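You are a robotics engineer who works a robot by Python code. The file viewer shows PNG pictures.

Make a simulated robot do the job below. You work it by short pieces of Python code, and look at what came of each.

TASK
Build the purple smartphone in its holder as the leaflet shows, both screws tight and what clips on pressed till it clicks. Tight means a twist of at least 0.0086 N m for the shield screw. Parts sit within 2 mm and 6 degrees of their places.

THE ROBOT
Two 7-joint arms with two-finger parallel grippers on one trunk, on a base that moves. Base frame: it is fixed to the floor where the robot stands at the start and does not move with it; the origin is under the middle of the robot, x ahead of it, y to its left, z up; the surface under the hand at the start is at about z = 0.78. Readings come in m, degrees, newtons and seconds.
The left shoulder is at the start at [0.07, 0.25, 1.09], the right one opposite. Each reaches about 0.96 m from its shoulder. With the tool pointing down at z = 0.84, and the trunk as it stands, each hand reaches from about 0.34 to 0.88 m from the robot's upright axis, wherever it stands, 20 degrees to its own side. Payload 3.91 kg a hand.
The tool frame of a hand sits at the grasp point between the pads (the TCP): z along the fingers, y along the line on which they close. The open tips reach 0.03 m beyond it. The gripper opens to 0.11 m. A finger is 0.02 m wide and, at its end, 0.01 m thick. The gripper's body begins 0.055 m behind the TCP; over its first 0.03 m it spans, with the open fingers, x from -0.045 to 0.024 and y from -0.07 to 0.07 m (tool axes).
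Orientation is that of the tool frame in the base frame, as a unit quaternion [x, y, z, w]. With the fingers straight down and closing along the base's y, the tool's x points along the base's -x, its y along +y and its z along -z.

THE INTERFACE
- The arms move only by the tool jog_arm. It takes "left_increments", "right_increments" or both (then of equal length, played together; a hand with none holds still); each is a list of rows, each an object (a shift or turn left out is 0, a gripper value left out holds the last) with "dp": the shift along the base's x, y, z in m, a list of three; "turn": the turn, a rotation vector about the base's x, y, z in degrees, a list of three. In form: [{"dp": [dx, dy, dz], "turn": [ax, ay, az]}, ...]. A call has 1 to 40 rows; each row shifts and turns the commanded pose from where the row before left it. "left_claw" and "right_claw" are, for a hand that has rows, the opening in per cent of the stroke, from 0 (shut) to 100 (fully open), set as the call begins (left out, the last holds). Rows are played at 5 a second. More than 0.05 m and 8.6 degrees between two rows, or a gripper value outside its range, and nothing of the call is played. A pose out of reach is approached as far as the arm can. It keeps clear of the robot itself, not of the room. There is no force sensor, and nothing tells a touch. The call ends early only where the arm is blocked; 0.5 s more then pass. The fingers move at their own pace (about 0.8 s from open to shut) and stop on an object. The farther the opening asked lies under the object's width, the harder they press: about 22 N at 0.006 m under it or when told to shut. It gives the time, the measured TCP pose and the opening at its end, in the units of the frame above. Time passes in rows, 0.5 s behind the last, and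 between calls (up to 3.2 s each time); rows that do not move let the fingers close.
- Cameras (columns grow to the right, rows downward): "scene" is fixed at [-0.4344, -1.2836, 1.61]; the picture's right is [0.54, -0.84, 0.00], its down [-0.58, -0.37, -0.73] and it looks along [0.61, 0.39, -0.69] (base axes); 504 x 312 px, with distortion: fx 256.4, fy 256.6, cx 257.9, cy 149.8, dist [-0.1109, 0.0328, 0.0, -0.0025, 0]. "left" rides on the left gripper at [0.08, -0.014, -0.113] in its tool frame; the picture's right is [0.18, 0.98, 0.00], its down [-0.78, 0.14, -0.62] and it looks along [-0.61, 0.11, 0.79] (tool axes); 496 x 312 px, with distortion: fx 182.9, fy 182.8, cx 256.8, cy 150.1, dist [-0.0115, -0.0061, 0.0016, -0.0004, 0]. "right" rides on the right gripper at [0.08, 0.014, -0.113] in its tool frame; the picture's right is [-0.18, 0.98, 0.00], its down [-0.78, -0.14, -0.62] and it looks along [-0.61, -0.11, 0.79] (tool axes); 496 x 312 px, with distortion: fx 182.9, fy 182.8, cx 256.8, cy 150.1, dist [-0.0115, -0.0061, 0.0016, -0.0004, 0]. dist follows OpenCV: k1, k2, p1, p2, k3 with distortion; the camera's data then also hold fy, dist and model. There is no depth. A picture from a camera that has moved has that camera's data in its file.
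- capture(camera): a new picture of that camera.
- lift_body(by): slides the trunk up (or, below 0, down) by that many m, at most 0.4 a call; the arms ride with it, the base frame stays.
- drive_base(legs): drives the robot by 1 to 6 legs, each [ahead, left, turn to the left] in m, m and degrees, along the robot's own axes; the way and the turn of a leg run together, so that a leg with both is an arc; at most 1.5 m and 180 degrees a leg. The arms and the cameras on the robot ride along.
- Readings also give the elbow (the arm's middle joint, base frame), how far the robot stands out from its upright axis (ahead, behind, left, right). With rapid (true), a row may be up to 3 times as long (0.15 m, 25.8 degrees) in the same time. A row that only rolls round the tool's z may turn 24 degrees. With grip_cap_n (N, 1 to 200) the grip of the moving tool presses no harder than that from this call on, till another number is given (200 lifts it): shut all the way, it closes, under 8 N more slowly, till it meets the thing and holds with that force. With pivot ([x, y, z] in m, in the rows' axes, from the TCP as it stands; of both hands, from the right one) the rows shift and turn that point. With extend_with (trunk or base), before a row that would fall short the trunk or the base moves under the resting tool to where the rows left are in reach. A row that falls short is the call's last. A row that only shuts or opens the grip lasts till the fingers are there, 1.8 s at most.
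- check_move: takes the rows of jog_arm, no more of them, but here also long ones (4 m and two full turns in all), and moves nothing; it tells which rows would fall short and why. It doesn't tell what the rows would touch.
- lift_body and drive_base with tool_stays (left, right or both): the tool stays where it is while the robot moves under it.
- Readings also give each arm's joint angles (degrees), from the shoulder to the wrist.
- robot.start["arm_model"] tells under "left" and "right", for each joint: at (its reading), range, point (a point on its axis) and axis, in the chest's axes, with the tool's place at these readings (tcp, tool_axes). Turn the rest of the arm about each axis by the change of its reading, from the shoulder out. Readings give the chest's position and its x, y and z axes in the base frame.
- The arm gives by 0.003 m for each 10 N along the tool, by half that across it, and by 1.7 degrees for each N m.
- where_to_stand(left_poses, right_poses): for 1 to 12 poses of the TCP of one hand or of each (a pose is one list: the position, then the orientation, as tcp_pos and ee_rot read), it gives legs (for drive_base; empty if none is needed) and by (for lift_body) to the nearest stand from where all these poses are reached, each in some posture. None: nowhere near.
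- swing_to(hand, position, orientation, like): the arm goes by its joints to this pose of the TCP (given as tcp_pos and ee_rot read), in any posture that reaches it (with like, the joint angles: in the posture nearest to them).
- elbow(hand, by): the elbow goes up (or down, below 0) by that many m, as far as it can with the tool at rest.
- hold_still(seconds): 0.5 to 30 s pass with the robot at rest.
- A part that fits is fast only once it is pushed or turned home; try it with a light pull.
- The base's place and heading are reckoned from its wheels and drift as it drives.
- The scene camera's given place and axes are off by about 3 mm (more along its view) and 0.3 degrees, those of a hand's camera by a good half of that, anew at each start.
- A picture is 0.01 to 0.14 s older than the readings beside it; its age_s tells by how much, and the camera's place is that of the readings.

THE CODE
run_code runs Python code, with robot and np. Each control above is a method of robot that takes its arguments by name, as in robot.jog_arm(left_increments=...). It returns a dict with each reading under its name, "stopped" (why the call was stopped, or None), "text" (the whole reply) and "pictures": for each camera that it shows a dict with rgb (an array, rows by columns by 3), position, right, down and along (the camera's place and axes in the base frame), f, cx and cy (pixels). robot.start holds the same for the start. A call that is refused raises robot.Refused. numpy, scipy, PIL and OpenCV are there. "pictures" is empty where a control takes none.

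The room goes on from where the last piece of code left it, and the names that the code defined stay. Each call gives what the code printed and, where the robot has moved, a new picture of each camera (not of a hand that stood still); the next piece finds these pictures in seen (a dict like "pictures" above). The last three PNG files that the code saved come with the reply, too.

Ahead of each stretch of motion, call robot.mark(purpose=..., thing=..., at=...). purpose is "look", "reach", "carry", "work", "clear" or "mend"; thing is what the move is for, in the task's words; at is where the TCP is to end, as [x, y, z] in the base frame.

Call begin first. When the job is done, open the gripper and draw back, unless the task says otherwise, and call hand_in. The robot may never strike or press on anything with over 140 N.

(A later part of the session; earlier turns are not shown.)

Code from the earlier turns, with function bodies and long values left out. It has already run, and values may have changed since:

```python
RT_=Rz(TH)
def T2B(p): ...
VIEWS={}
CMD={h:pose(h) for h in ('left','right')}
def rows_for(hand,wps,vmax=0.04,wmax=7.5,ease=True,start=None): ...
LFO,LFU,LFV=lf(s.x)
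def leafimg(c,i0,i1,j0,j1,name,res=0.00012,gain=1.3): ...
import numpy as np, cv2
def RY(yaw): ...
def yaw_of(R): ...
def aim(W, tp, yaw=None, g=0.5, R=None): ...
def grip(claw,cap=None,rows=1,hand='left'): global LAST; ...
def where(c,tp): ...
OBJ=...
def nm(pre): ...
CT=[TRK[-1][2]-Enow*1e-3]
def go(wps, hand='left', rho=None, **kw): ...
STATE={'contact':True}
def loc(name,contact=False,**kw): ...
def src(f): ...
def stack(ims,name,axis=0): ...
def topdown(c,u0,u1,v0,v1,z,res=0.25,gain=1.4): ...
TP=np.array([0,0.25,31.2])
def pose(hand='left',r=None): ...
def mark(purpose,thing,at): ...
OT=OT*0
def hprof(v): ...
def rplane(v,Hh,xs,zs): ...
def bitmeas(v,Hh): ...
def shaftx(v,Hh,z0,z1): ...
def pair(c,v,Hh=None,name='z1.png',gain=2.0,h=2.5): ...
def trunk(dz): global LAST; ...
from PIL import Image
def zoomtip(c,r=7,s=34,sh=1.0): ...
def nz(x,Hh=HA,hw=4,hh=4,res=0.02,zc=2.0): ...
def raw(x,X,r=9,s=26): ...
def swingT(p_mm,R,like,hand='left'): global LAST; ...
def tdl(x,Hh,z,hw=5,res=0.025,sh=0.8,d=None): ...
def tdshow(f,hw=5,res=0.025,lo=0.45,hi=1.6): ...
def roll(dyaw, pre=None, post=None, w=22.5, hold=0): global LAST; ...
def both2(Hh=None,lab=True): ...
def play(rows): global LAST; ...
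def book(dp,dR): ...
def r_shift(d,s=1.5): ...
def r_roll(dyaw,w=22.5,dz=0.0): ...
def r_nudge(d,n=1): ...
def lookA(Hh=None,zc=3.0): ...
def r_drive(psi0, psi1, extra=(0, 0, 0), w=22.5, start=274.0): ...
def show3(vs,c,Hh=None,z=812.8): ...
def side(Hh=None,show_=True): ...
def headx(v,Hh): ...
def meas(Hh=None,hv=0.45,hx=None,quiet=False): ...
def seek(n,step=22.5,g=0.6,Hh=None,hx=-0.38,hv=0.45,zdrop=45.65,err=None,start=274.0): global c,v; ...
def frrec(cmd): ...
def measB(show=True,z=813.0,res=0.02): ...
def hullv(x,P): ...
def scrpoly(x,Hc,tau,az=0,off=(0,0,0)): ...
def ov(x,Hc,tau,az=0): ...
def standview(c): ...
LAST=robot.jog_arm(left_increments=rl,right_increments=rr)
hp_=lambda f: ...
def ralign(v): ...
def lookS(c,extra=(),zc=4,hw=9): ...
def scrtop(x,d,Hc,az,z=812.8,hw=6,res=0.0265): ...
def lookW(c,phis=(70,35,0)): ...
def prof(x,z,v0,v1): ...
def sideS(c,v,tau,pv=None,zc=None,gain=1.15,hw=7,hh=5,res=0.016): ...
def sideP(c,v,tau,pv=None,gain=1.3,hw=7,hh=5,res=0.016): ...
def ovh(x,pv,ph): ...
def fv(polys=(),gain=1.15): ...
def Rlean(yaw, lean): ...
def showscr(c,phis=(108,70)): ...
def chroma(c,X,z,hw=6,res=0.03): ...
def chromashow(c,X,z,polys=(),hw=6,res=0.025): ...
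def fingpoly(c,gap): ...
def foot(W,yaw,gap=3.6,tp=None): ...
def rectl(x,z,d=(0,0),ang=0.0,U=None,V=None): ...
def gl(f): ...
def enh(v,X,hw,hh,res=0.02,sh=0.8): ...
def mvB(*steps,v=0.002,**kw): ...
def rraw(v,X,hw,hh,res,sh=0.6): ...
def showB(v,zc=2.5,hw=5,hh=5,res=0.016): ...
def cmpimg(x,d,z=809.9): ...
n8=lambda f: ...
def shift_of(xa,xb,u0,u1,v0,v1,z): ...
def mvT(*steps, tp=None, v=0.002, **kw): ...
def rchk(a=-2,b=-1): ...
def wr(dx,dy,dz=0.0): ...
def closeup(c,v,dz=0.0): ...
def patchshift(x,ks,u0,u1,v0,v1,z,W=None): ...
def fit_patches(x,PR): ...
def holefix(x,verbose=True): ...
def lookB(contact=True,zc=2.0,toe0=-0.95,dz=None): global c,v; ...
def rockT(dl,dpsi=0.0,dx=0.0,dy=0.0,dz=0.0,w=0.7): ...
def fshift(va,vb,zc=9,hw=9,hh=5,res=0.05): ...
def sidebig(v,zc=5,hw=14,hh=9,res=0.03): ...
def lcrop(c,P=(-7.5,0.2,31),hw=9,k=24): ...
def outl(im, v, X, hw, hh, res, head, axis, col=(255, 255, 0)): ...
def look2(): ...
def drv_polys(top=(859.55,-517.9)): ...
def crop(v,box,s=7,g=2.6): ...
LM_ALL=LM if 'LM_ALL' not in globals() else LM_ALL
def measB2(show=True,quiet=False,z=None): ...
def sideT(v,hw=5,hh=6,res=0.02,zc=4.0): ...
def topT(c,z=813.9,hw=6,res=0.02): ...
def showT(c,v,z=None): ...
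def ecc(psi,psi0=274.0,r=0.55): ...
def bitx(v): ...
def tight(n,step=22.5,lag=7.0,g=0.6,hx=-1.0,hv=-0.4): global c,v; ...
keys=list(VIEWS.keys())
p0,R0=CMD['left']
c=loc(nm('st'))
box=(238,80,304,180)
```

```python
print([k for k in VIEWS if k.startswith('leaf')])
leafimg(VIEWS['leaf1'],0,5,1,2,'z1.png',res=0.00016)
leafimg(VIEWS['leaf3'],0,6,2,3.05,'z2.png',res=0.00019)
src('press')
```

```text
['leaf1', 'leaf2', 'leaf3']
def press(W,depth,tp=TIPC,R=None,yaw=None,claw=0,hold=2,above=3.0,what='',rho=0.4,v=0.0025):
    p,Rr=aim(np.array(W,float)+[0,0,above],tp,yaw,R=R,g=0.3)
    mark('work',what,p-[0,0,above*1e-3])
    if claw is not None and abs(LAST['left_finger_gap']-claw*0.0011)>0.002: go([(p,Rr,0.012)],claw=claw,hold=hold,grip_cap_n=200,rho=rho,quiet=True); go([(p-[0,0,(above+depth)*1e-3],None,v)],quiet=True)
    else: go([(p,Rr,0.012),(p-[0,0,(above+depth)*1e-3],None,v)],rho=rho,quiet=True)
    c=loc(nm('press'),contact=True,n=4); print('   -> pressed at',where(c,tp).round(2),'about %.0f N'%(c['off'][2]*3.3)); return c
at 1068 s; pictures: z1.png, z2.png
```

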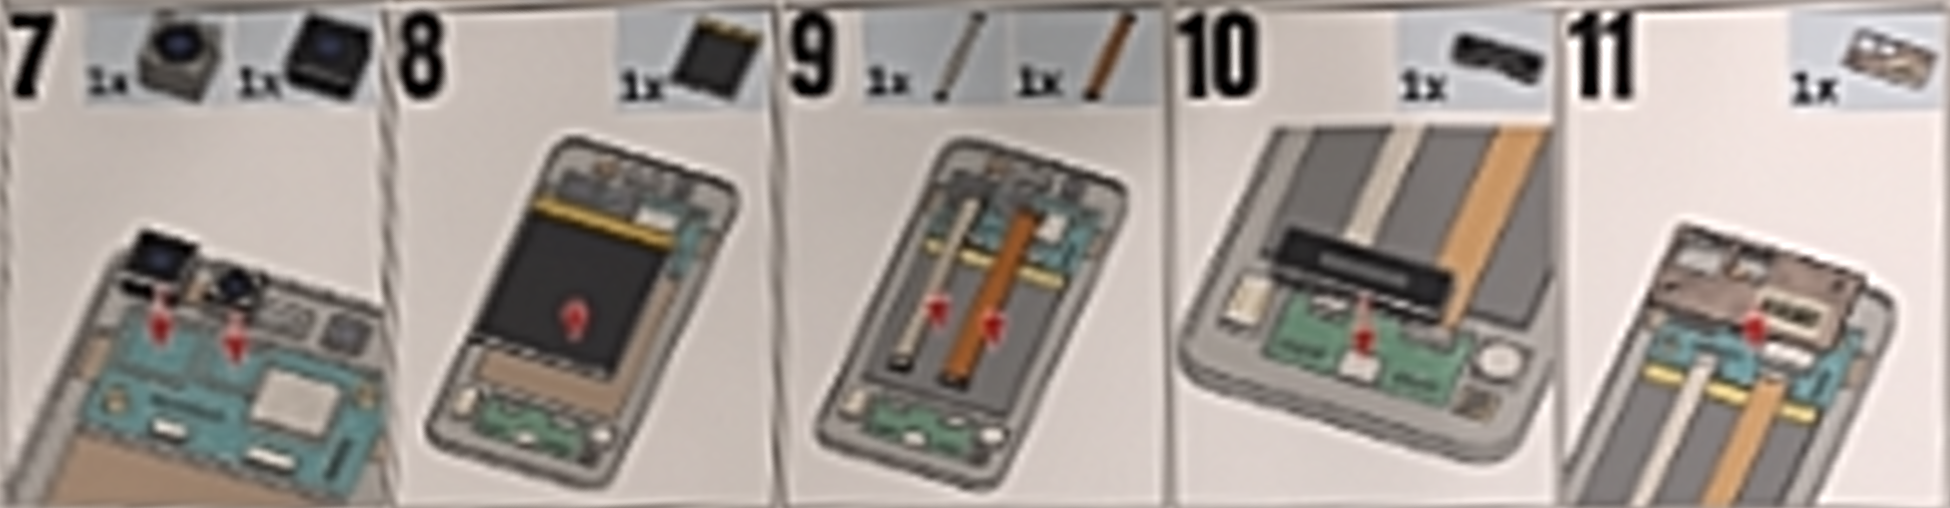

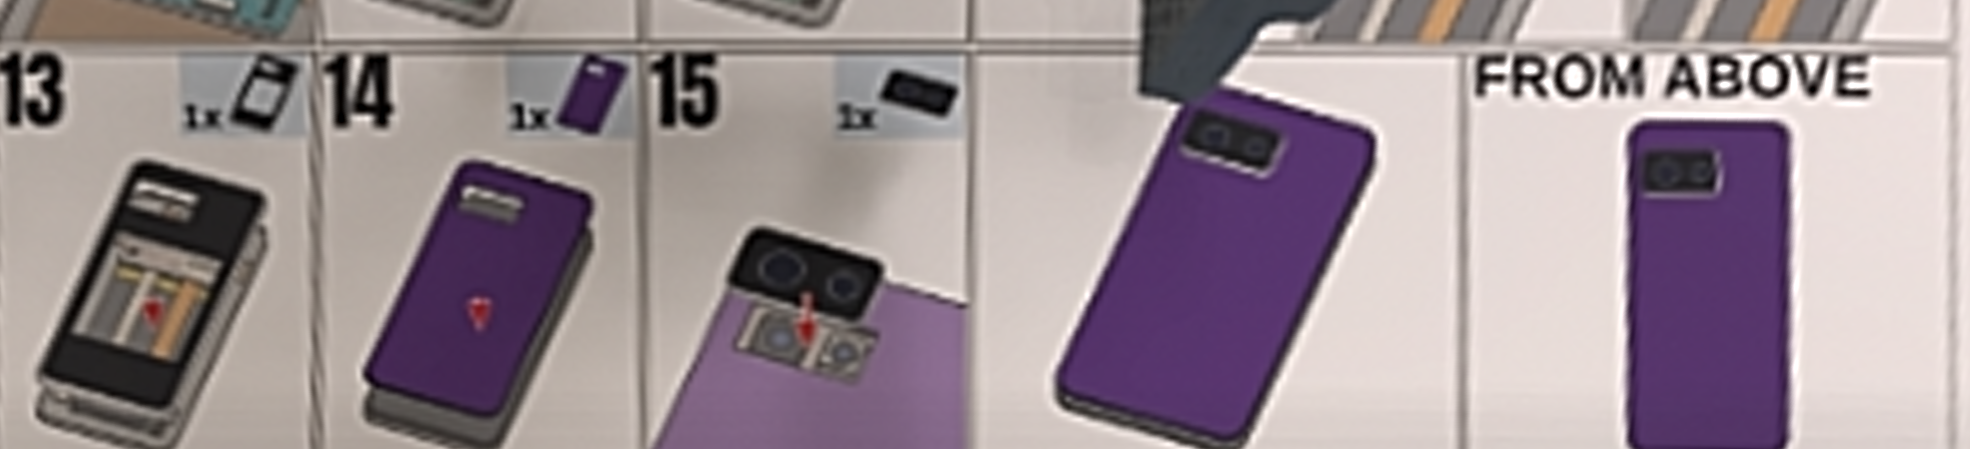

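```python
for k in keys:
    V_=VIEWS[k]
    if k.lower().startswith(('press','pull','bat','bt')) and 'p' in V_:
        print(k,where(V_,TP).round(1),'lag %.1f'%V_.get('off',[0,0,np.nan])[2],'gap %.1f'%(V_['gap']*1e3),'yaw %.0f'%yaw_of(V_['R']))
print(keys[:330])
```

```text
press_12 [ 618.6 -354.3  808.6] lag 2.9 gap 0.0 yaw 89
press_17 [ 616.9 -309.   810.6] lag 1.9 gap 0.0 yaw 89
press_21 [ 612.4 -353.2  808.8] lag 2.7 gap 0.2 yaw 89
press_26 [ 629.3 -334.   807.5] lag 2.7 gap 23.3 yaw 89
press_46 [ 719.9 -343.3  809.7] lag 2.4 gap 0.0 yaw 89
press_54 [ 726.6 -316.1  812.5] lag 1.8 gap 0.0 yaw -1
press_59 [ 727.4 -335.7  812.6] lag 3.8 gap 0.0 yaw 89
bt1 [ 703.2 -247.8  806.3] lag -1.4 gap 83.5 yaw 89
bt2 [ 705.1 -247.6  796.6] lag 0.1 gap 71.7 yaw 89
bt3 [ 665.  -333.3  821.4] lag 2.0 gap 71.3 yaw 89
bt4 [ 664.5 -334.3  815. ] lag 0.7 gap 74.0 yaw 89
press_64 [ 663.8 -333.4  810. ] lag 2.7 gap 0.0 yaw 89
press_70 [ 705.1 -323.4  810.4] lag 2.6 gap 0.0 yaw -1
press_71 [ 621.5 -322.8  810.4] lag 2.9 gap 0.0 yaw -1
press_75 [ 702.1 -346.2  810.1] lag 2.7 gap 0.0 yaw -1
press_76 [ 622.1 -344.6  809.7] lag 2.5 gap 0.0 yaw -1
press_82 [ 608.4 -333.6  812. ] lag 4.7 gap 0.0 yaw -1
press_91 [ 718.1 -349.5  811.1] lag 1.2 gap 0.4 yaw -1
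['L0', 'R0', 'S0', 'leaf1', 'leaf2', 'leaf3', 'm1', 'm2', 'S1', 'p1', 'p2', 'p3', 'p4', 'p5', 'p6', 'q1', 'q2', 'q3', 'q4', 'q4b', 'q5', 'q6', 'e1', 'S2', 'e2', 'e3', 'e4', 'e5', 'e6', 'e7', 'e8', 's_1', 's_2', 's_3', 's_4', 's_5', 's_6', 's_7', 'e9', 'f1', 'f2', 'f3', 'f4', 'f5', 's_8', 'f6', 'f7', 'f8', 'f9', 'v1', 'd_9', 'v3', 'v4', 'd_10', 's_11', 'v6', 'press_12', 'j1', 'd_13', 'j3', 'j4', 'd_14', 's_15', 's_16', 'j6', 'press_17', 'mi1', 'd_18', 'mi2', 'mi3', 'mi4', 'd_19', 's_20', 'mi6', 'press_21', 'sb1', 'd_22', 'sb3', 'sb4', 'd_23', 's_24', 's_25', 'sb6', 'press_26', 'mb1', 'd_27', 'mb3', 'mb4', 'd_28', 's_29', 's_30', 's_31', 's_32', 's_33', 's_34', 's_35', 's_36', 's_37', 's_38', 's_39', 's_40', 's_41', 's_42', 's_43', 's_44', 'rel_45', 'press_46', 'rc1', 'd_47', 'rc2', 'rc3', 'd_48', 's_49', 's_50', 's_51', 's_52', 's_53', 'rc4', 'press_54', 'rs1', 'd_55', 'rs2', 'rs3', 'd_56', 's_57', 's_58', 'rs4', 'press_59', 'bt1', 'd_60', 'bt2', 'bt3', 'd_61', 's_62', 's_63', 'bt4', 'press_64', 'fw1', 'd_65', 'fw2', 'fw3', 'd_66', 's_67', 's_68', 's_69', 'fw4', 'press_70', 'press_71', 'fw5', 's_72', 'fw6', 'fw7', 'fw8', 'R5', 'S5', 'R6', 'R7', 'R8', 'R9', 'ho1', 'R10', 'ho2', 'R11', 'ho3', 'R12', 'ho4', 'R13', 'ho5', 'R14', 'ho6', 'R15', 'ho7', 'R16', 'ho8', 'R17', 'ho9', 'R18', 'fo1', 'd_73', 's_74', 'fo2', 'press_75', 'press_76', 'fo3', 'fo4', 'fo5', 'fo6', 'fo7', 'fo8', 'fo9', 'fo10', 'sp1', 'd_77', 's_78', 'sp2', 'sp3', 'sp4', 'd_79', 's_80', 's_81', 'sp5', 'press_82', 'sp6', 'd_83', 's_84', 'sp7', 'sp8', 'd_85', 'sh1', 'd_86', 'sh2', 'sh3', 'sh4', 'sh5', 's_87', 's_88', 's_89', 's_90', 'sh6', 'press_91', 's_92', 's_93', 'sh7', 'sc1', 'd_94', 'sc2', 'sc3', 'sc4', 'R20', 'sc5', 'sd1', 'd_95', 's_96', 'sd2', 'sd3', 'S9', 'R21', 'R22', 'se1', 'R23', 'd_97', 'R24', 's_98',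 'R25', 's_99', 's_100', 's_101', 's_102', 's_103', 's_104', 's_105', 's_106', 's_107', 's_108', 's_109', 's_110', 's_111', 's_112', 't_113', 'R26', 's_114', 'R27', 's_115', 'R28', 'se2', 'se3', 'R29', 'rc_1', 'd_116', 's_117', 'R30', 's_118', 'rc_2', 'R31', 'rc_3', 'R32', 'rc_4', 'rc_5', 'd_119', 's_120', 'rc_6', 'R33', 's_121', 's_122', 'Rblk', 'Lblk', 'bk1', 'R34', 'Lb1', 'nd1', 'nd1b', 'nd2', 'R35', 'd_123', 'nd3', 'nd4', 'nd5', 'R36', 'S10', 'pe1', 'R37', 'd_124', 's_125', 'R38', 'pe2', 'pe3', 'R39', 'lv1', 'd_126', 's_127', 'R40', 's_128', 'lv2', 'R41', 'lv3', 'R42', 'S11', 'lv4', 'lv5', 'lw1', 'd_129', 's_130', 'lw2', 'R43', 'ph1', 'R44', 'd_131', 'R45', 's_132', 's_133']
at 1068 s; pictures: none, as the robot has not moved
```

```python
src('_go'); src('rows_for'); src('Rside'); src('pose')
B2T=lambda b:(RT_.T@np.array(b,float)-OT)*1e3
print('box',B2T([0.56,-1.035,0.815]).round(0),'elbow',B2T(LAST['right_elbow']).round(0) if 'right_elbow' in LAST else [k for k in LAST])
pr,Rr=pose('right'); print(pr*1e3,Rr.round(2),LAST['right_joint angles'],LAST['chest position'],B2T(LAST['chest position']))
print({k:robot.start[k] for k in robot.start if k.startswith('right')})
sc=robot.capture(camera='scene')['pictures']['scene']['rgb']; Image.fromarray(cv2.resize(sc[20:260,150:480],None,fx=5,fy=5,interpolation=cv2.INTER_CUBIC)).save('z1.png')
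```

```text
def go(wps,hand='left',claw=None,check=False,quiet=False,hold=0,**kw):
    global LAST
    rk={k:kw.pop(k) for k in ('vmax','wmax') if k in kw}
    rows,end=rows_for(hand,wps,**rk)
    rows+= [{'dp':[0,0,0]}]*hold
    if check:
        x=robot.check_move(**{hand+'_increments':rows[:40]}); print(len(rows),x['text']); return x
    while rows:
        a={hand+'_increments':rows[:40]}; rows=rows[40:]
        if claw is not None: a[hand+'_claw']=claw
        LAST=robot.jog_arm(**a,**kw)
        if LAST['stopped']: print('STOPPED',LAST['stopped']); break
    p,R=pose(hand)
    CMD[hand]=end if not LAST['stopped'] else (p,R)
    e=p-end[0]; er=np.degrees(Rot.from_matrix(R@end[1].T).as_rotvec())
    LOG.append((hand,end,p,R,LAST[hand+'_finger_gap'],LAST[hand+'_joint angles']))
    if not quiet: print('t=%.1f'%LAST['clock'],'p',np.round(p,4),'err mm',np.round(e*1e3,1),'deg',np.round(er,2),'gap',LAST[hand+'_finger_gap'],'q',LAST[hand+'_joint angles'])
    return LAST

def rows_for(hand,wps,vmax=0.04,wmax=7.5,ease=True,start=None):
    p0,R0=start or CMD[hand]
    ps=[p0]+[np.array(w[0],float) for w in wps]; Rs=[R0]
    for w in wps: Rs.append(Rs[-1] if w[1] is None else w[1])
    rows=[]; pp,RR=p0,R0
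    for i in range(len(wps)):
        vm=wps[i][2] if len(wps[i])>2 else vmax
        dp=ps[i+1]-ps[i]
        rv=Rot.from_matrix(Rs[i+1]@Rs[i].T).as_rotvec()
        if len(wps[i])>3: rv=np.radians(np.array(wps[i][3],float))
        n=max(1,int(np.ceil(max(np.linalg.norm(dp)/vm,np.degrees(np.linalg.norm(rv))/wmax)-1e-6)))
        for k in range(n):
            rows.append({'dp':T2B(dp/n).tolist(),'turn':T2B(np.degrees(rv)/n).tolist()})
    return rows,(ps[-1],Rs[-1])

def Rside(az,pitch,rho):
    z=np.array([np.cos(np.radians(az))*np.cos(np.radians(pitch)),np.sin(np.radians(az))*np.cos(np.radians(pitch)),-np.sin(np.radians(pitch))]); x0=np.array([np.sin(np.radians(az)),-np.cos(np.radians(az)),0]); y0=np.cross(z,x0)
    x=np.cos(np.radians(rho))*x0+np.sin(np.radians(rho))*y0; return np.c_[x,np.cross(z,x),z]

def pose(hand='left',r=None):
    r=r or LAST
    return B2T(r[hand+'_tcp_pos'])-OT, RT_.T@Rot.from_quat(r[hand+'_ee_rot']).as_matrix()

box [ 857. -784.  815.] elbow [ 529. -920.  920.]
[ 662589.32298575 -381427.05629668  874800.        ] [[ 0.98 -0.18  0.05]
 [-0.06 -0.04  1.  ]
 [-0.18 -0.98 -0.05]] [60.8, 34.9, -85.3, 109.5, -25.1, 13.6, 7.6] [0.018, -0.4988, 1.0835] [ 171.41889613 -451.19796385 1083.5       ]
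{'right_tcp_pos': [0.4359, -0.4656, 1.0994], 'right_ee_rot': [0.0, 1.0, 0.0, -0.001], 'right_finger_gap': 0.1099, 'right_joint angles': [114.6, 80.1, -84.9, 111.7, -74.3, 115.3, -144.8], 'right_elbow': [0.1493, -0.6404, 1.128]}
at 1068 s; pictures: z1.png
```

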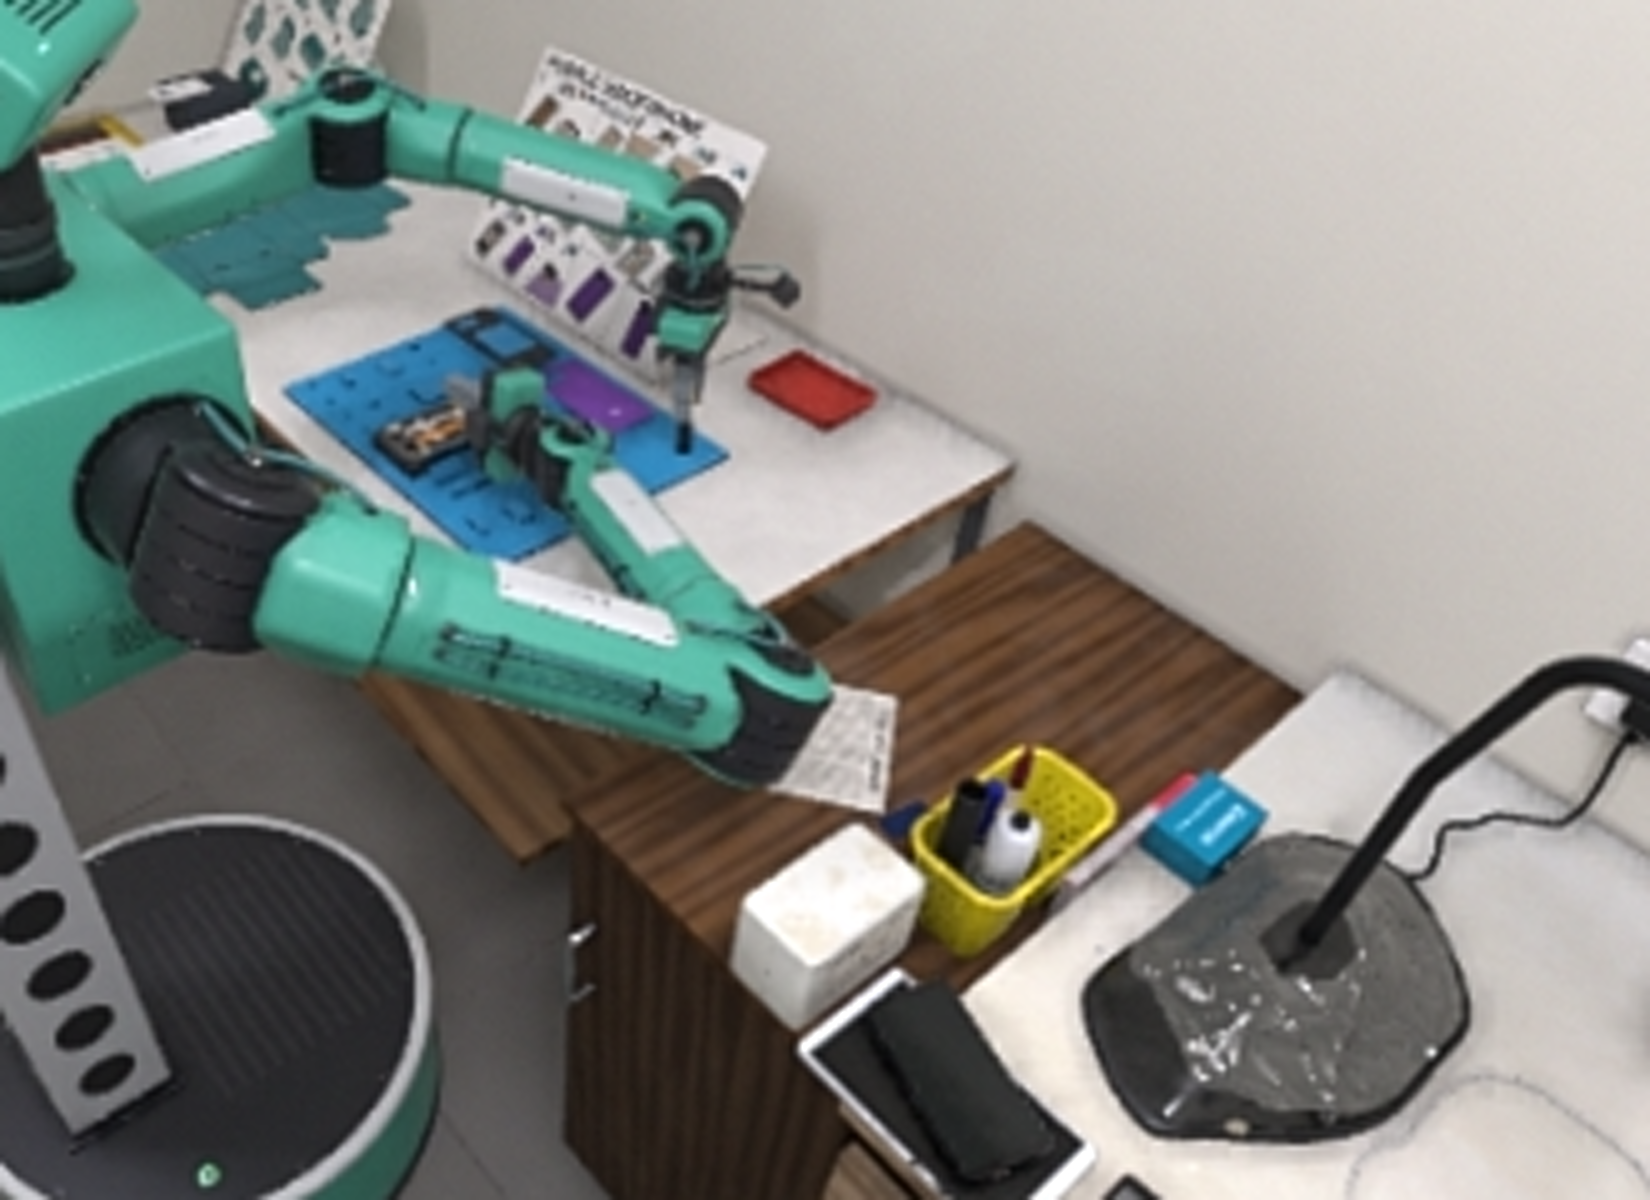

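```python
B2T=lambda b: RT_.T@np.array(b,float)
print(pose('right')[0]*1e3,pose('left')[0]*1e3,np.allclose(T2B(B2T([1,2,3])),[1,2,3]))
CMD['right']=pose('right')
pr,Rr=CMD['right']
wr_=[(pr+np.array([-0.02,-0.09,0.03]),None,0.03),(np.array([0.575,-0.66,1.02]),None,0.035)]
rowsR,endR=rows_for('right',wr_)
wl_=[(np.array([0.851,-0.501,0.876]),None,0.012),(np.array([0.838,-0.477,0.886]),None,0.016),(np.array([0.790,-0.410,0.897]),RY(75)),(np.array([0.700,-0.345,0.885]),RY(15)),(np.array([0.664,-0.3335,0.862]),RY(-1),0.02)]
rowsL,endL=rows_for('left',wl_)
print(len(rowsR),len(rowsL))
n_=max(len(rowsR),len(rowsL)); rowsR+=[{'dp':[0,0,0]}]*(n_-len(rowsR))
print(robot.check_move(left_increments=rowsL,right_increments=rowsR)['text'])
```

```text
[ 662.59544568 -381.44233923  874.8       ] [ 860.53693863 -518.54195764  871.9       ] True
11 21
every row is in reach
at 1068 s; pictures: scene
```

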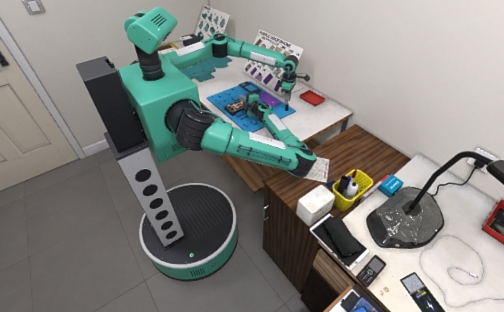

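```python
mark('reach','battery',np.array([0.664,-0.3335,0.862]))
p0=CMD['left'][0].copy()
LAST=robot.jog_arm(left_increments=rowsL,right_increments=rowsR,left_claw=33)
print(LAST['stopped'],LAST['clock'],pose('right')[0]*1e3,LAST['right_elbow'],LAST['left_finger_gap'])
CMD['left']=endL; CMD['right']=endR; CT[0]=CT[0]+(endL[0]-p0); STATE['contact']=False
c=loc(nm('ph')); c_ph=c
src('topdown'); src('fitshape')
```

```text
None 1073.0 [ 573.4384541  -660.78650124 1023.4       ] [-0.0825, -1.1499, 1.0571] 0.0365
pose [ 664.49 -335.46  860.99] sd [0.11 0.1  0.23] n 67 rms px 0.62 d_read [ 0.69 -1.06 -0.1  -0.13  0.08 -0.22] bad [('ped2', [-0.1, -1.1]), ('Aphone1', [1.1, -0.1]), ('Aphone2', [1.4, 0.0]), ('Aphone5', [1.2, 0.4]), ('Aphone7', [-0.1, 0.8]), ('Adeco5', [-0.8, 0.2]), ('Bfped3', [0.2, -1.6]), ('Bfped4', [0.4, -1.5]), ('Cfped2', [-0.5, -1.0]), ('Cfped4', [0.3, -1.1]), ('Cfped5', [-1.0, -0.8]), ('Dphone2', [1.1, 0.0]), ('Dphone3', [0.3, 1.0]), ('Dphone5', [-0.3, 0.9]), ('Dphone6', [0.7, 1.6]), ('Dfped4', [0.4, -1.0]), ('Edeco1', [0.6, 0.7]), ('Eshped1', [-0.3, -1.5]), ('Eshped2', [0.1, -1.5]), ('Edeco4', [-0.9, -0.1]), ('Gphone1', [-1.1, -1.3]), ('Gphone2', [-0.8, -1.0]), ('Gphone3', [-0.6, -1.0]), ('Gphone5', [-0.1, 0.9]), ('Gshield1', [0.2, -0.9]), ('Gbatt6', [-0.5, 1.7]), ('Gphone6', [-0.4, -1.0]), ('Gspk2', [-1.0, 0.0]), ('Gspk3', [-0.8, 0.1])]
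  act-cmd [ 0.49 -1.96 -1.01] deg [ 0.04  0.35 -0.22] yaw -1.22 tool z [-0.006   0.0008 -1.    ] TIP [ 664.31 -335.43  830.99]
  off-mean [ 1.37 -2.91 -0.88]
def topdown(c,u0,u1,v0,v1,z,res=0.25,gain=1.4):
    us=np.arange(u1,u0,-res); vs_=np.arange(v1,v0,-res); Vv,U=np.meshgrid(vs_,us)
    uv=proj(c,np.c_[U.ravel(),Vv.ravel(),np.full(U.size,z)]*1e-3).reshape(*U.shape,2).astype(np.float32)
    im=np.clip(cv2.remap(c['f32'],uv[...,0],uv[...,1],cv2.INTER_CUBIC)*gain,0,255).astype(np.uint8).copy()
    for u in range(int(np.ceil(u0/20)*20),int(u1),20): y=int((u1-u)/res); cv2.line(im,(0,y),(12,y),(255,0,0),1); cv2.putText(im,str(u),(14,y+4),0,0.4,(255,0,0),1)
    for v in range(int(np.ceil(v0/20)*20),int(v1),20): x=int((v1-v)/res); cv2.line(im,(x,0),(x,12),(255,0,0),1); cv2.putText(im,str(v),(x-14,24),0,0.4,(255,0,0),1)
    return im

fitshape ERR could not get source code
at 1073 s; pictures: scene, right, left
```

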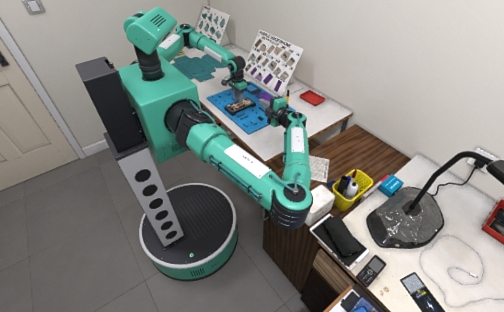

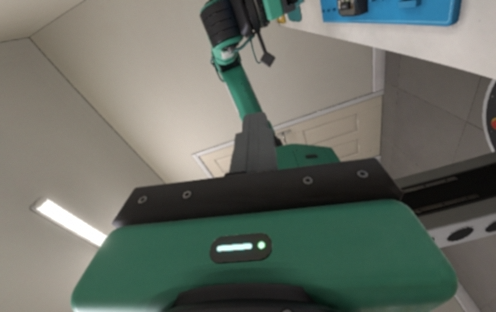

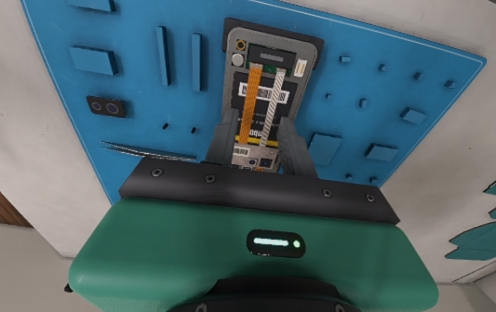

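```python
import collections,re
print(collections.Counter(re.sub(r'\d+$','',k) for k in LM_ALL))
print(type(next(iter(LM_ALL.values()))), [ (type(x_),getattr(x_,'shape',None)) for x_ in next(iter(LM_ALL.values()))] if not isinstance(next(iter(LM_ALL.values())),dict) else next(iter(LM_ALL.values())).keys())
im=topdown(c,585,760,-385,-285,809.9,res=0.12,gain=1.6)
for sgn in (1,-1):
    u0,u1=664-9.25,664+10.6; va,vb=-333.7+sgn*18.25,-333.7+sgn*28.5
    cv2.rectangle(im,(int((-285-va)/0.12),int((760-u0)/0.12)),(int((-285-vb)/0.12),int((760-u1)/0.12)),(255,0,0),1)
Image.fromarray(im).save('z1.png')
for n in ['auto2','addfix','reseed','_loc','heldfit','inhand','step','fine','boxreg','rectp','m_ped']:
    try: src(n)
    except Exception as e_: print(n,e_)
```

```text
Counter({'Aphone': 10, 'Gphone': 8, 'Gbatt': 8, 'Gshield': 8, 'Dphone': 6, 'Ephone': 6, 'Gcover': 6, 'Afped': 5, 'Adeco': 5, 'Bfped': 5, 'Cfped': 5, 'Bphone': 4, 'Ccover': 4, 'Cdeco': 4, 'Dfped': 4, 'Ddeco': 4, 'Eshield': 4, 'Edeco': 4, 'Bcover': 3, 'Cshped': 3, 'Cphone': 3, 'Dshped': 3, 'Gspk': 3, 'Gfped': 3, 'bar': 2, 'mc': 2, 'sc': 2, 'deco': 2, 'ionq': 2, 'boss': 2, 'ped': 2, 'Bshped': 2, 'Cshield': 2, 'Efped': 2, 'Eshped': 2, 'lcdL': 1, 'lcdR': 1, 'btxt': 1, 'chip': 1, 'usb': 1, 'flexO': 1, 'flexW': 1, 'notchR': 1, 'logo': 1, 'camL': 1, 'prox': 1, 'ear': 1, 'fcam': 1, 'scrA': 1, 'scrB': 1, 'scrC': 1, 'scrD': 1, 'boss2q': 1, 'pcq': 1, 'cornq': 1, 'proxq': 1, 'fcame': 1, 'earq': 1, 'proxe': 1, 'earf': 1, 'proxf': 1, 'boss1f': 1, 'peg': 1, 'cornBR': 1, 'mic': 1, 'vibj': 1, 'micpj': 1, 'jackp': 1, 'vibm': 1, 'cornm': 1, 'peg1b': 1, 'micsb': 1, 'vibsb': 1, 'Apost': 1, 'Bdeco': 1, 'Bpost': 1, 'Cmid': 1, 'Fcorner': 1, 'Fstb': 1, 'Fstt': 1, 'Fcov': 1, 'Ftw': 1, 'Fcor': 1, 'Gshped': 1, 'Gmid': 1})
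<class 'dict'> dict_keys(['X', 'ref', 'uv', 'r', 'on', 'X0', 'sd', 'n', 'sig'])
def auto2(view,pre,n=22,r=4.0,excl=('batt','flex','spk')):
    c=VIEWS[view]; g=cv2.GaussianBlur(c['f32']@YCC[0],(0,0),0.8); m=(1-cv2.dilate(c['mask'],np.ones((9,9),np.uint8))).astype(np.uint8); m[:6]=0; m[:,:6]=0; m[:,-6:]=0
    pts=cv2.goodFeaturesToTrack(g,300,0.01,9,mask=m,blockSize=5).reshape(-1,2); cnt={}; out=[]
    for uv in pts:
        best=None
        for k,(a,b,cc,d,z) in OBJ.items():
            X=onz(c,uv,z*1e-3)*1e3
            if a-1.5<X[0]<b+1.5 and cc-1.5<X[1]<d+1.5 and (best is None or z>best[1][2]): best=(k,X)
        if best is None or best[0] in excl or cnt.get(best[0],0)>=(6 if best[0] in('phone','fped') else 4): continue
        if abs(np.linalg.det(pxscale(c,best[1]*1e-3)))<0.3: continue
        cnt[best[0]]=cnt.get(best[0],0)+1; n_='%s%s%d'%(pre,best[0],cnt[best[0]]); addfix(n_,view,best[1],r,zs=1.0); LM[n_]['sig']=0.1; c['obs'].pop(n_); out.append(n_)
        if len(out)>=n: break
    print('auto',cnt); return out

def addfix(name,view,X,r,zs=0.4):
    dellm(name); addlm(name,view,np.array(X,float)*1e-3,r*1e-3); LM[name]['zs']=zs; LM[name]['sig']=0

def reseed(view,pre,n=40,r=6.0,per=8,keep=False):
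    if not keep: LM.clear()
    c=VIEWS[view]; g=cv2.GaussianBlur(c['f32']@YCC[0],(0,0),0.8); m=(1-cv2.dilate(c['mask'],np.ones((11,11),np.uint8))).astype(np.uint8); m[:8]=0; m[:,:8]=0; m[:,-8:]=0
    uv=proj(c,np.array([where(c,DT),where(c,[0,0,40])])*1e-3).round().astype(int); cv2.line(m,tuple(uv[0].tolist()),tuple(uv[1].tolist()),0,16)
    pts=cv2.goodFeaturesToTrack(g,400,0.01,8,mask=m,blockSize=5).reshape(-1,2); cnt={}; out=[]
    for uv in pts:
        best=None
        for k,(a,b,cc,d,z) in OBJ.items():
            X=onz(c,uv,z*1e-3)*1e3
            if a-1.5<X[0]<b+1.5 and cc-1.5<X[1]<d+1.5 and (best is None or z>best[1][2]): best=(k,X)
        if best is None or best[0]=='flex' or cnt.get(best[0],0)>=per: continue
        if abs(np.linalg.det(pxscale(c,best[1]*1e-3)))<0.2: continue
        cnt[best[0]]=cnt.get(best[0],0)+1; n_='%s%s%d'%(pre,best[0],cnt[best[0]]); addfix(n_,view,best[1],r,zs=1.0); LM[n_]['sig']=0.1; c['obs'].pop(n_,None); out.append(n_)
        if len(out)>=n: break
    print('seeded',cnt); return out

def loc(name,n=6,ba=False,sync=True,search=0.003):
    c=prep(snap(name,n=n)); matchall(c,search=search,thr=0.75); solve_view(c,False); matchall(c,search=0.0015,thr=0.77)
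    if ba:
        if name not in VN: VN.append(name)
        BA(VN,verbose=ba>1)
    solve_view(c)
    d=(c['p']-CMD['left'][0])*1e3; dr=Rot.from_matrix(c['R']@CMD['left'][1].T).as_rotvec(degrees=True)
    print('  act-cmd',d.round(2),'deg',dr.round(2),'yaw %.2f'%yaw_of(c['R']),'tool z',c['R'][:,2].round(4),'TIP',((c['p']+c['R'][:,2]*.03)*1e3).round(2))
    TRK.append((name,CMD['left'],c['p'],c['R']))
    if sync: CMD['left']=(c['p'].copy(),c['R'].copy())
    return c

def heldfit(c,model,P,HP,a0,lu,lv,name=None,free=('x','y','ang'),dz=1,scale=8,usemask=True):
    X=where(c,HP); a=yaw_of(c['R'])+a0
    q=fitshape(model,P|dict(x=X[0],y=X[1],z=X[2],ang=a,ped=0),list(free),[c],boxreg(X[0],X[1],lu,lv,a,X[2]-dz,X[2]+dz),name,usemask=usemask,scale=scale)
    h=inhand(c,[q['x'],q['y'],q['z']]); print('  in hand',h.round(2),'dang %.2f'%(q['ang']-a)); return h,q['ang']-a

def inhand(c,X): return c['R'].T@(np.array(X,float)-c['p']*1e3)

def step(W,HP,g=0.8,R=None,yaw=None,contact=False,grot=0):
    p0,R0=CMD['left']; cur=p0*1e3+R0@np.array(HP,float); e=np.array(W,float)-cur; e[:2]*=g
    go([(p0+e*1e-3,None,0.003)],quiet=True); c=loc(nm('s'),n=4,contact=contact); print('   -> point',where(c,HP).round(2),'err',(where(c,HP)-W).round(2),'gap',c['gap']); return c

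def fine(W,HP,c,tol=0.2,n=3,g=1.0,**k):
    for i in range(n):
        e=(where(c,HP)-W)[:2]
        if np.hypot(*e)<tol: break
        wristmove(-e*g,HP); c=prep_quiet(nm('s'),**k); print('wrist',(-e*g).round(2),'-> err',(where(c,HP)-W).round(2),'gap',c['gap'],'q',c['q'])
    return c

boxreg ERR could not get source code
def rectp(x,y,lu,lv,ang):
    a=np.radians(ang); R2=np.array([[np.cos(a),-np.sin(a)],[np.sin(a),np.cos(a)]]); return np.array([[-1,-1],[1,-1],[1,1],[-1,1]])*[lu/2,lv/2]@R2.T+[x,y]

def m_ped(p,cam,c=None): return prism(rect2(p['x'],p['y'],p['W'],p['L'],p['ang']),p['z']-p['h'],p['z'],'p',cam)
at 1073 s; pictures: z1.png
```

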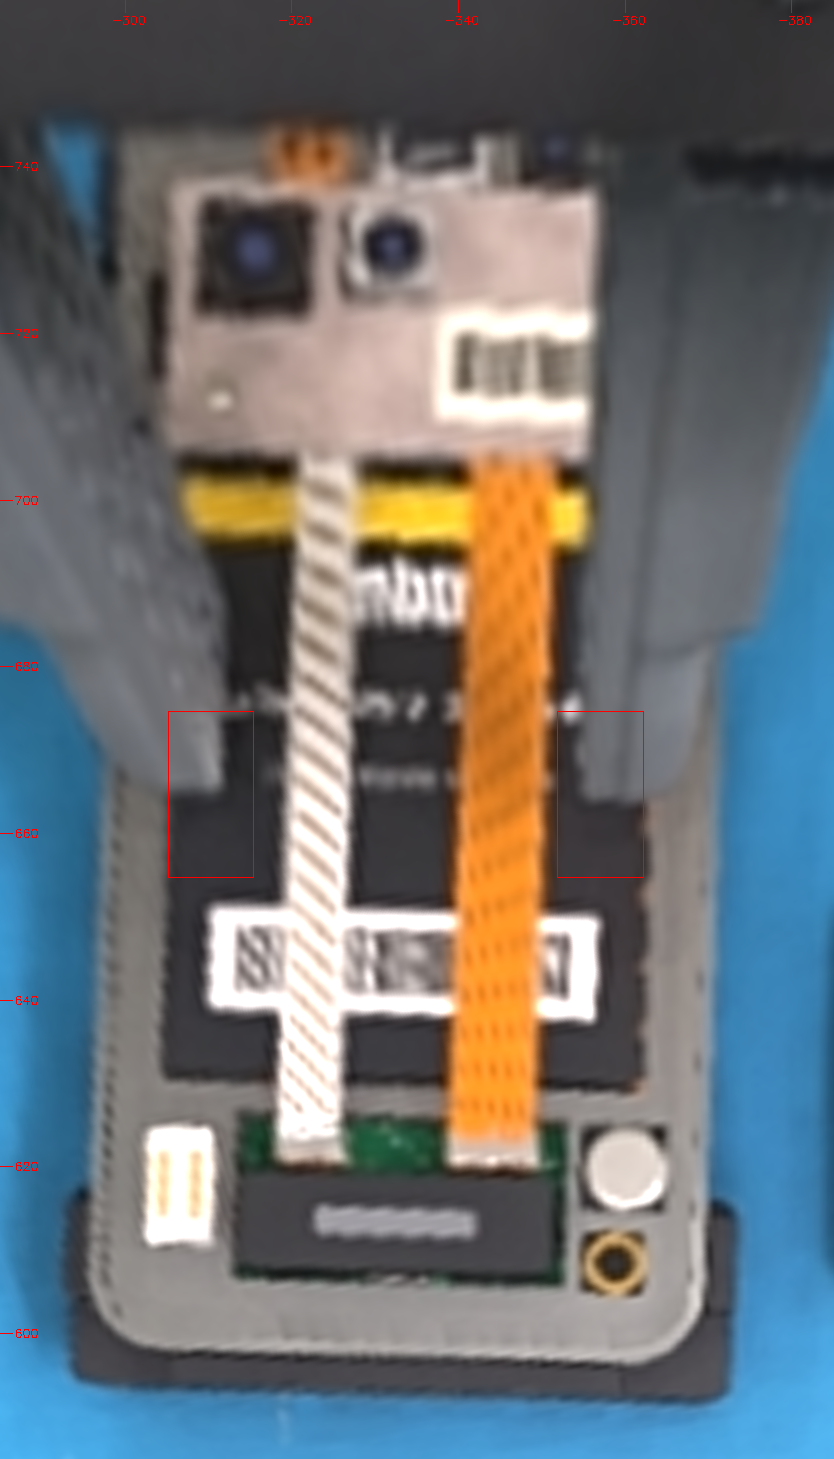

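```python
PHN=('phone','batt','shield','spk','lcd','btxt','chip','usb','flex','notch','logo','camL','prox','ear','fcam','boss','pcq','corn','peg','mic','vib','jack','bar','ionq','scr')
LMM={k:v_ for k,v_ in LM_ALL.items() if not any(s in k for s in PHN) or k=='Fcorner'}
print(list(LMM))
LM=LMM
p_,R_=aim([669.0,-334.6,813.0],TP,yaw=-1,g=0.6)
mark('work','battery',p_-np.array([0,0,0.003]))
go([(p_,R_,0.012)],quiet=True,rho=0.3)
c=loc(nm('ph')); print(where(c,TP).round(2)); c_ph2=c
im=topdown(c,585,760,-385,-285,809.9,res=0.15,gain=1.6); Image.fromarray(im).save('z1.png')
```

```text
['mc1', 'mc2', 'sc1', 'sc2', 'deco1', 'deco2', 'ped1', 'ped2', 'Afped1', 'Afped2', 'Afped3', 'Afped4', 'Adeco1', 'Afped5', 'Adeco2', 'Adeco3', 'Adeco4', 'Adeco5', 'Apost2', 'Bcover1', 'Bcover2', 'Bcover3', 'Bshped1', 'Bfped1', 'Bfped2', 'Bfped3', 'Bfped4', 'Bshped2', 'Bfped5', 'Bdeco1', 'Bpost2', 'Cfped1', 'Cshped1', 'Cfped2', 'Cshped2', 'Cmid1', 'Ccover1', 'Ccover2', 'Cdeco1', 'Cshped3', 'Cfped3', 'Ccover3', 'Cfped4', 'Cdeco2', 'Ccover4', 'Cdeco3', 'Cdeco4', 'Cfped5', 'Dshped1', 'Dfped1', 'Dfped2', 'Dfped3', 'Dfped4', 'Dshped2', 'Ddeco1', 'Ddeco2', 'Dshped3', 'Ddeco3', 'Ddeco4', 'Efped1', 'Efped2', 'Edeco1', 'Eshped1', 'Eshped2', 'Edeco2', 'Edeco3', 'Edeco4', 'Fcorner', 'Fstb', 'Fstt', 'Fcov', 'Ftw', 'Fcor2', 'Gfped1', 'Gfped2', 'Gcover1', 'Gfped3', 'Gcover2', 'Gshped1', 'Gcover3', 'Gcover4', 'Gmid1', 'Gcover5', 'Gcover6']
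pose [ 668.71 -335.09  844.31] sd [0.2  0.19 0.38] n 29 rms px 0.50 d_read [-1.91  0.41  0.01 -0.03 -0.05  0.02] bad [('Afped2', [0.6, -1.1]), ('Afped4', [0.2, 1.2]), ('Afped5', [0.4, 0.9]), ('Bfped2', [-0.9, -0.4]), ('Bfped5', [-0.8, -0.3]), ('Cfped2', [-0.8, -0.8]), ('Cfped3', [0.3, 1.2]), ('Eshped2', [0.5, -1.2])]
  act-cmd [-0.36 -0.23  0.11] deg [-0.07  0.03  0.28] yaw -0.80 tool z [-0.0029 -0.001  -1.    ] TIP [ 668.62 -335.12  814.31]
  off-mean [ 0.05 -0.68 -0.16]
[ 668.62 -334.87  813.11]
at 1074 s; pictures: scene, left, z1.png
```

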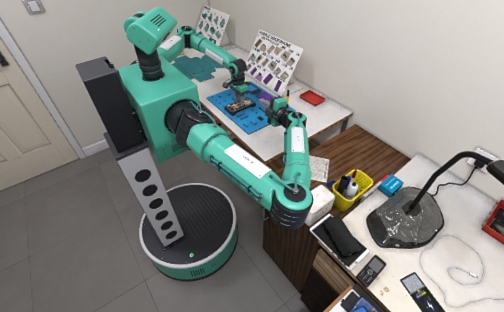

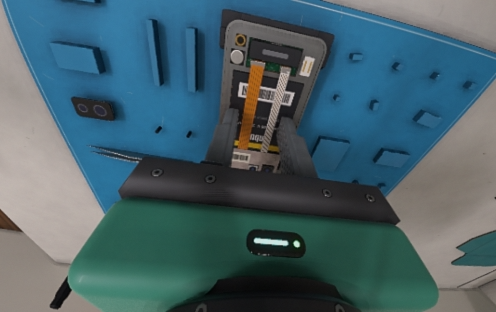

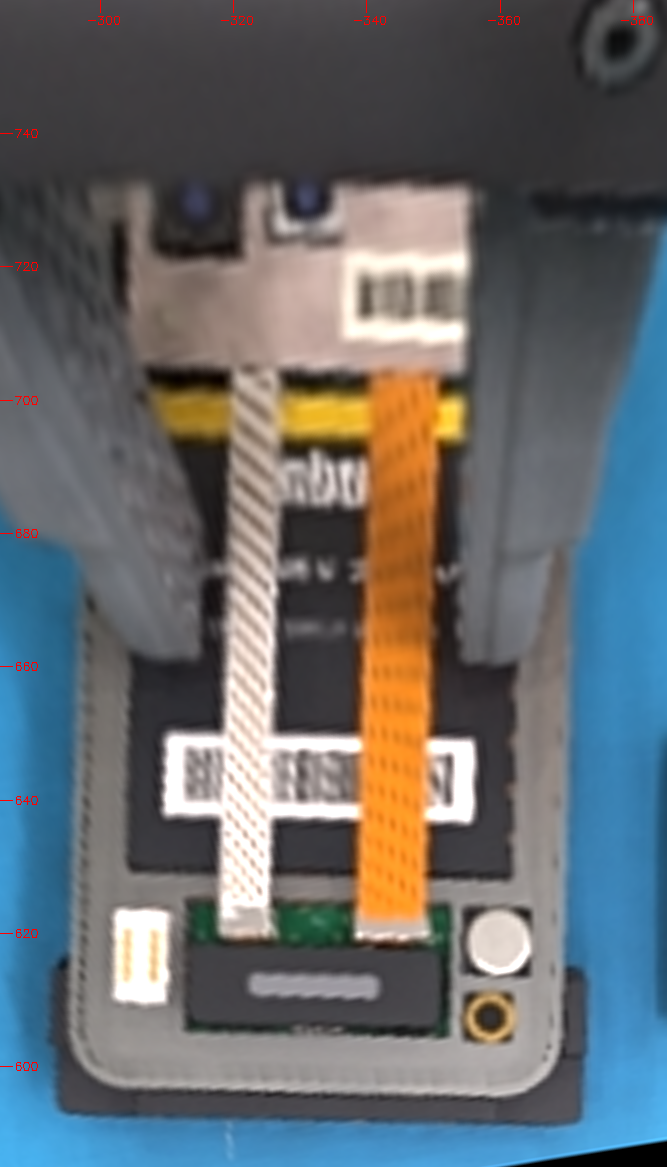

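```python
p0,R0=CMD['left']
go([(p0+np.array([0,0,-0.005]),None,0.003)],quiet=True)
ca=loc(nm('press'),contact=True); print(where(ca,TP).round(2))
p0,R0=CMD['left']
go([(p0+np.array([0,0.0008,-0.0065]),None,0.002)],quiet=True,hold=1)
cb=loc(nm('press'),contact=True); print(where(cb,TP).round(2),'force about %.0f N'%(cb['off'][2]*3.3))
stack([topdown(x_,585,700,-385,-285,809.9,res=0.15,gain=1.6) for x_ in (ca,cb)],'z1.png',axis=1)
```

```text
pose [ 668.08 -334.89  841.49] sd [0.23 0.21 0.4 ] n 28 rms px 0.55 d_read [-0.19  0.74  1.12  0.   -0.05  0.01] bad [('Afped5', [0.4, 0.8]), ('Bfped2', [-1.3, -0.1]), ('Bfped3', [0.3, -0.7]), ('Bfped4', [0.1, -0.8]), ('Cfped2', [-1.2, -0.6]), ('Cfped3', [0.1, 1.0]), ('Cfped4', [-0.1, -1.3]), ('Dshped2', [0.7, -0.0]), ('Dshped3', [0.9, -0.3]), ('Eshped2', [0.4, -1.4]), ('Gfped3', [0.5, 1.3])]
  act-cmd [-0.62  0.2   2.18] deg [ 0.07 -0.23  0.  ] yaw -0.80 tool z [ 0.0012  0.0002 -1.    ] TIP [ 668.12 -334.89  811.49]
  off-mean [-0.57 -0.11  2.04]
[ 668.12 -334.64  810.29]
pose [ 668.34 -335.1   841.09] sd [0.23 0.2  0.4 ] n 27 rms px 0.59 d_read [ 0.04  0.5   0.81 -0.01 -0.05 -0.02] bad [('Afped5', [0.5, 0.8]), ('Bfped2', [-1.2, -0.2]), ('Bfped3', [0.4, -1.1]), ('Bfped5', [-0.2, 2.0]), ('Cfped2', [-1.2, -0.7]), ('Eshped2', [0.3, -1.5]), ('Gfped3', [0.6, 1.2])]
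  act-cmd [ 0.26 -1.01  6.1 ] deg [-0.01 -0.1  -0.04] yaw -0.84 tool z [ 0.0029  0.0001 -1.    ] TIP [ 668.43 -335.1   811.09]
  off-mean [-0.32 -1.12  8.14]
[ 668.44 -334.85  809.89] force about 27 N
at 1076 s; pictures: scene, left, z1.png
```

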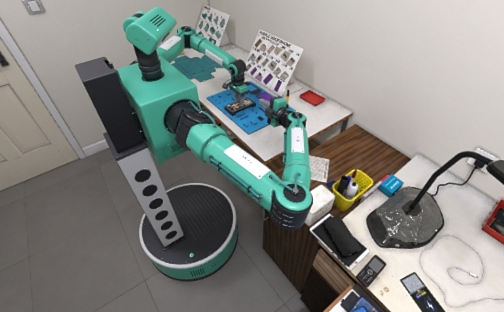

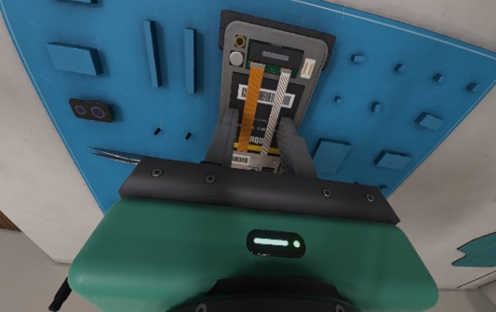

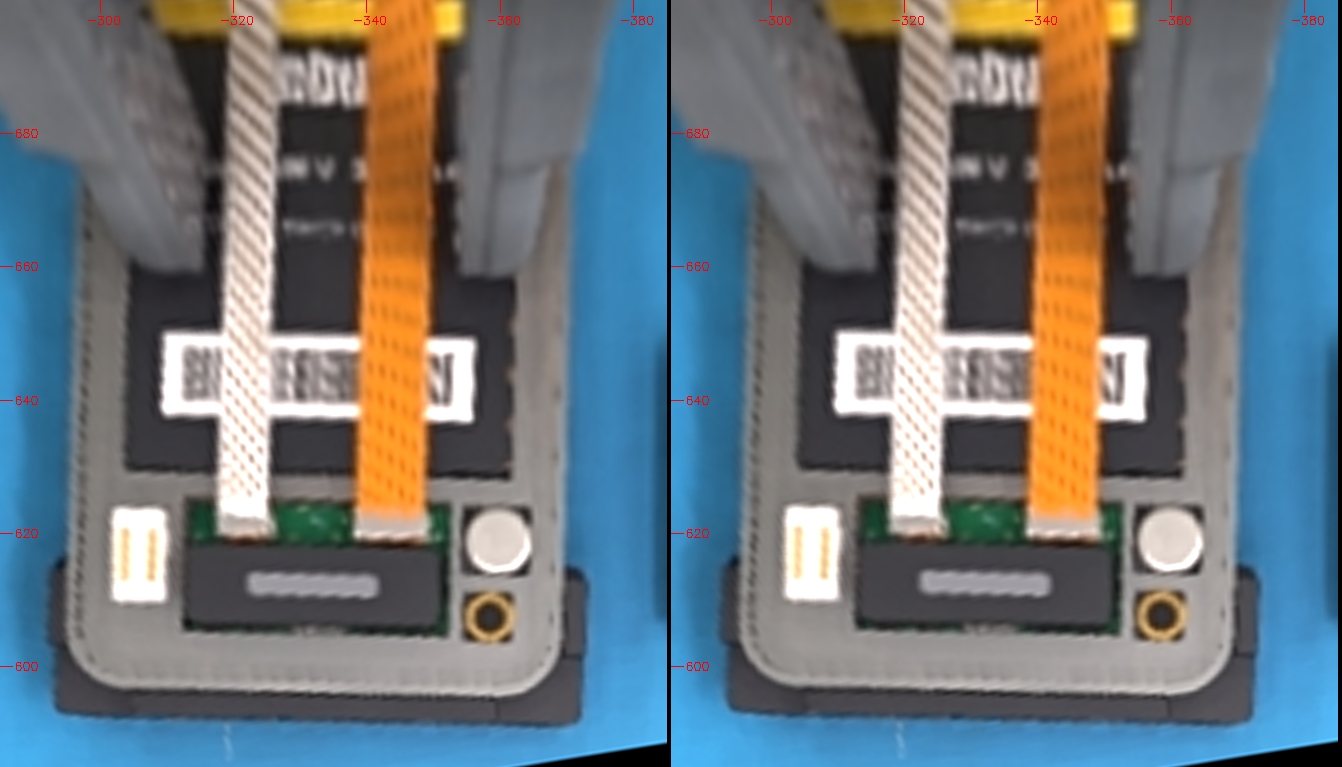

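```python
print(LFO,LFU,LFV,OBJ)
mark('reach','mid frame',np.array([0.842,-0.217,0.829]))
p0,R0=CMD['left']
go([(p0+np.array([0,-0.0008,0.012]),None,0.012)],quiet=True)
p0,R0=CMD['left']
go([(np.array([0.690,-0.322,0.872]),RY(10)),(np.array([0.775,-0.265,0.885]),RY(55)),(np.array([0.842,-0.217,0.872]),RY(89))],claw=82,rho=0)
c=loc(nm('mf'),search=0.005); c_mf1=c
im=topdown(c,790,900,-470,-130,799.5,res=0.2,gain=1.8); Image.fromarray(im).save('z1.png')
```

```text
[1.08189112 0.00648844 1.02290502] [-0.03002005 -0.99954916 -0.00053084] [-0.50271057  0.01555722 -0.86431479] {'cover': [806, 881, -452, -297, 799.8], 'deco': [680, 700, -513, -478, 796.3], 'phone': [596, 751, -372, -296, 808.4], 'mid': [806, 878, -292, -142, 799.5], 'batt': [630, 700, -362, -306, 809.9], 'spk': [606, 617, -353, -315, 812], 'flex': [628, 700, -350, -319, 810.5], 'shield': [702, 735, -366, -305, 811.15], 'fped': [604, 658, -433, -394, 795.95], 'shped': [633, 654, -513, -477, 795.95]}
t=1079.6 p [ 0.8406 -0.2167  0.8727] err mm [-1.4  0.3  0.7] deg [-0.14 -0.19 -0.02] gap 0.0901 q [98.7, 39.2, -106.0, 85.0, -82.4, 80.0, -45.6]
pose [ 840.41 -217.22  872.16] sd [0.26 0.51 0.99] n 2 rms px 0.54 d_read [-1.21 -0.62 -0.15 -0.01  0.01 -0.01] bad [('Gmid1', [-0.2, -0.8])]
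  act-cmd [-1.59 -0.22  0.16] deg [-0.11 -0.14 -0.01] yaw 88.99 tool z [ 0.0024 -0.002  -1.    ] TIP [ 840.48 -217.28  842.16]
  off-mean [-1.59 -0.22  0.16]
at 1080 s; pictures: scene, left, z1.png
```

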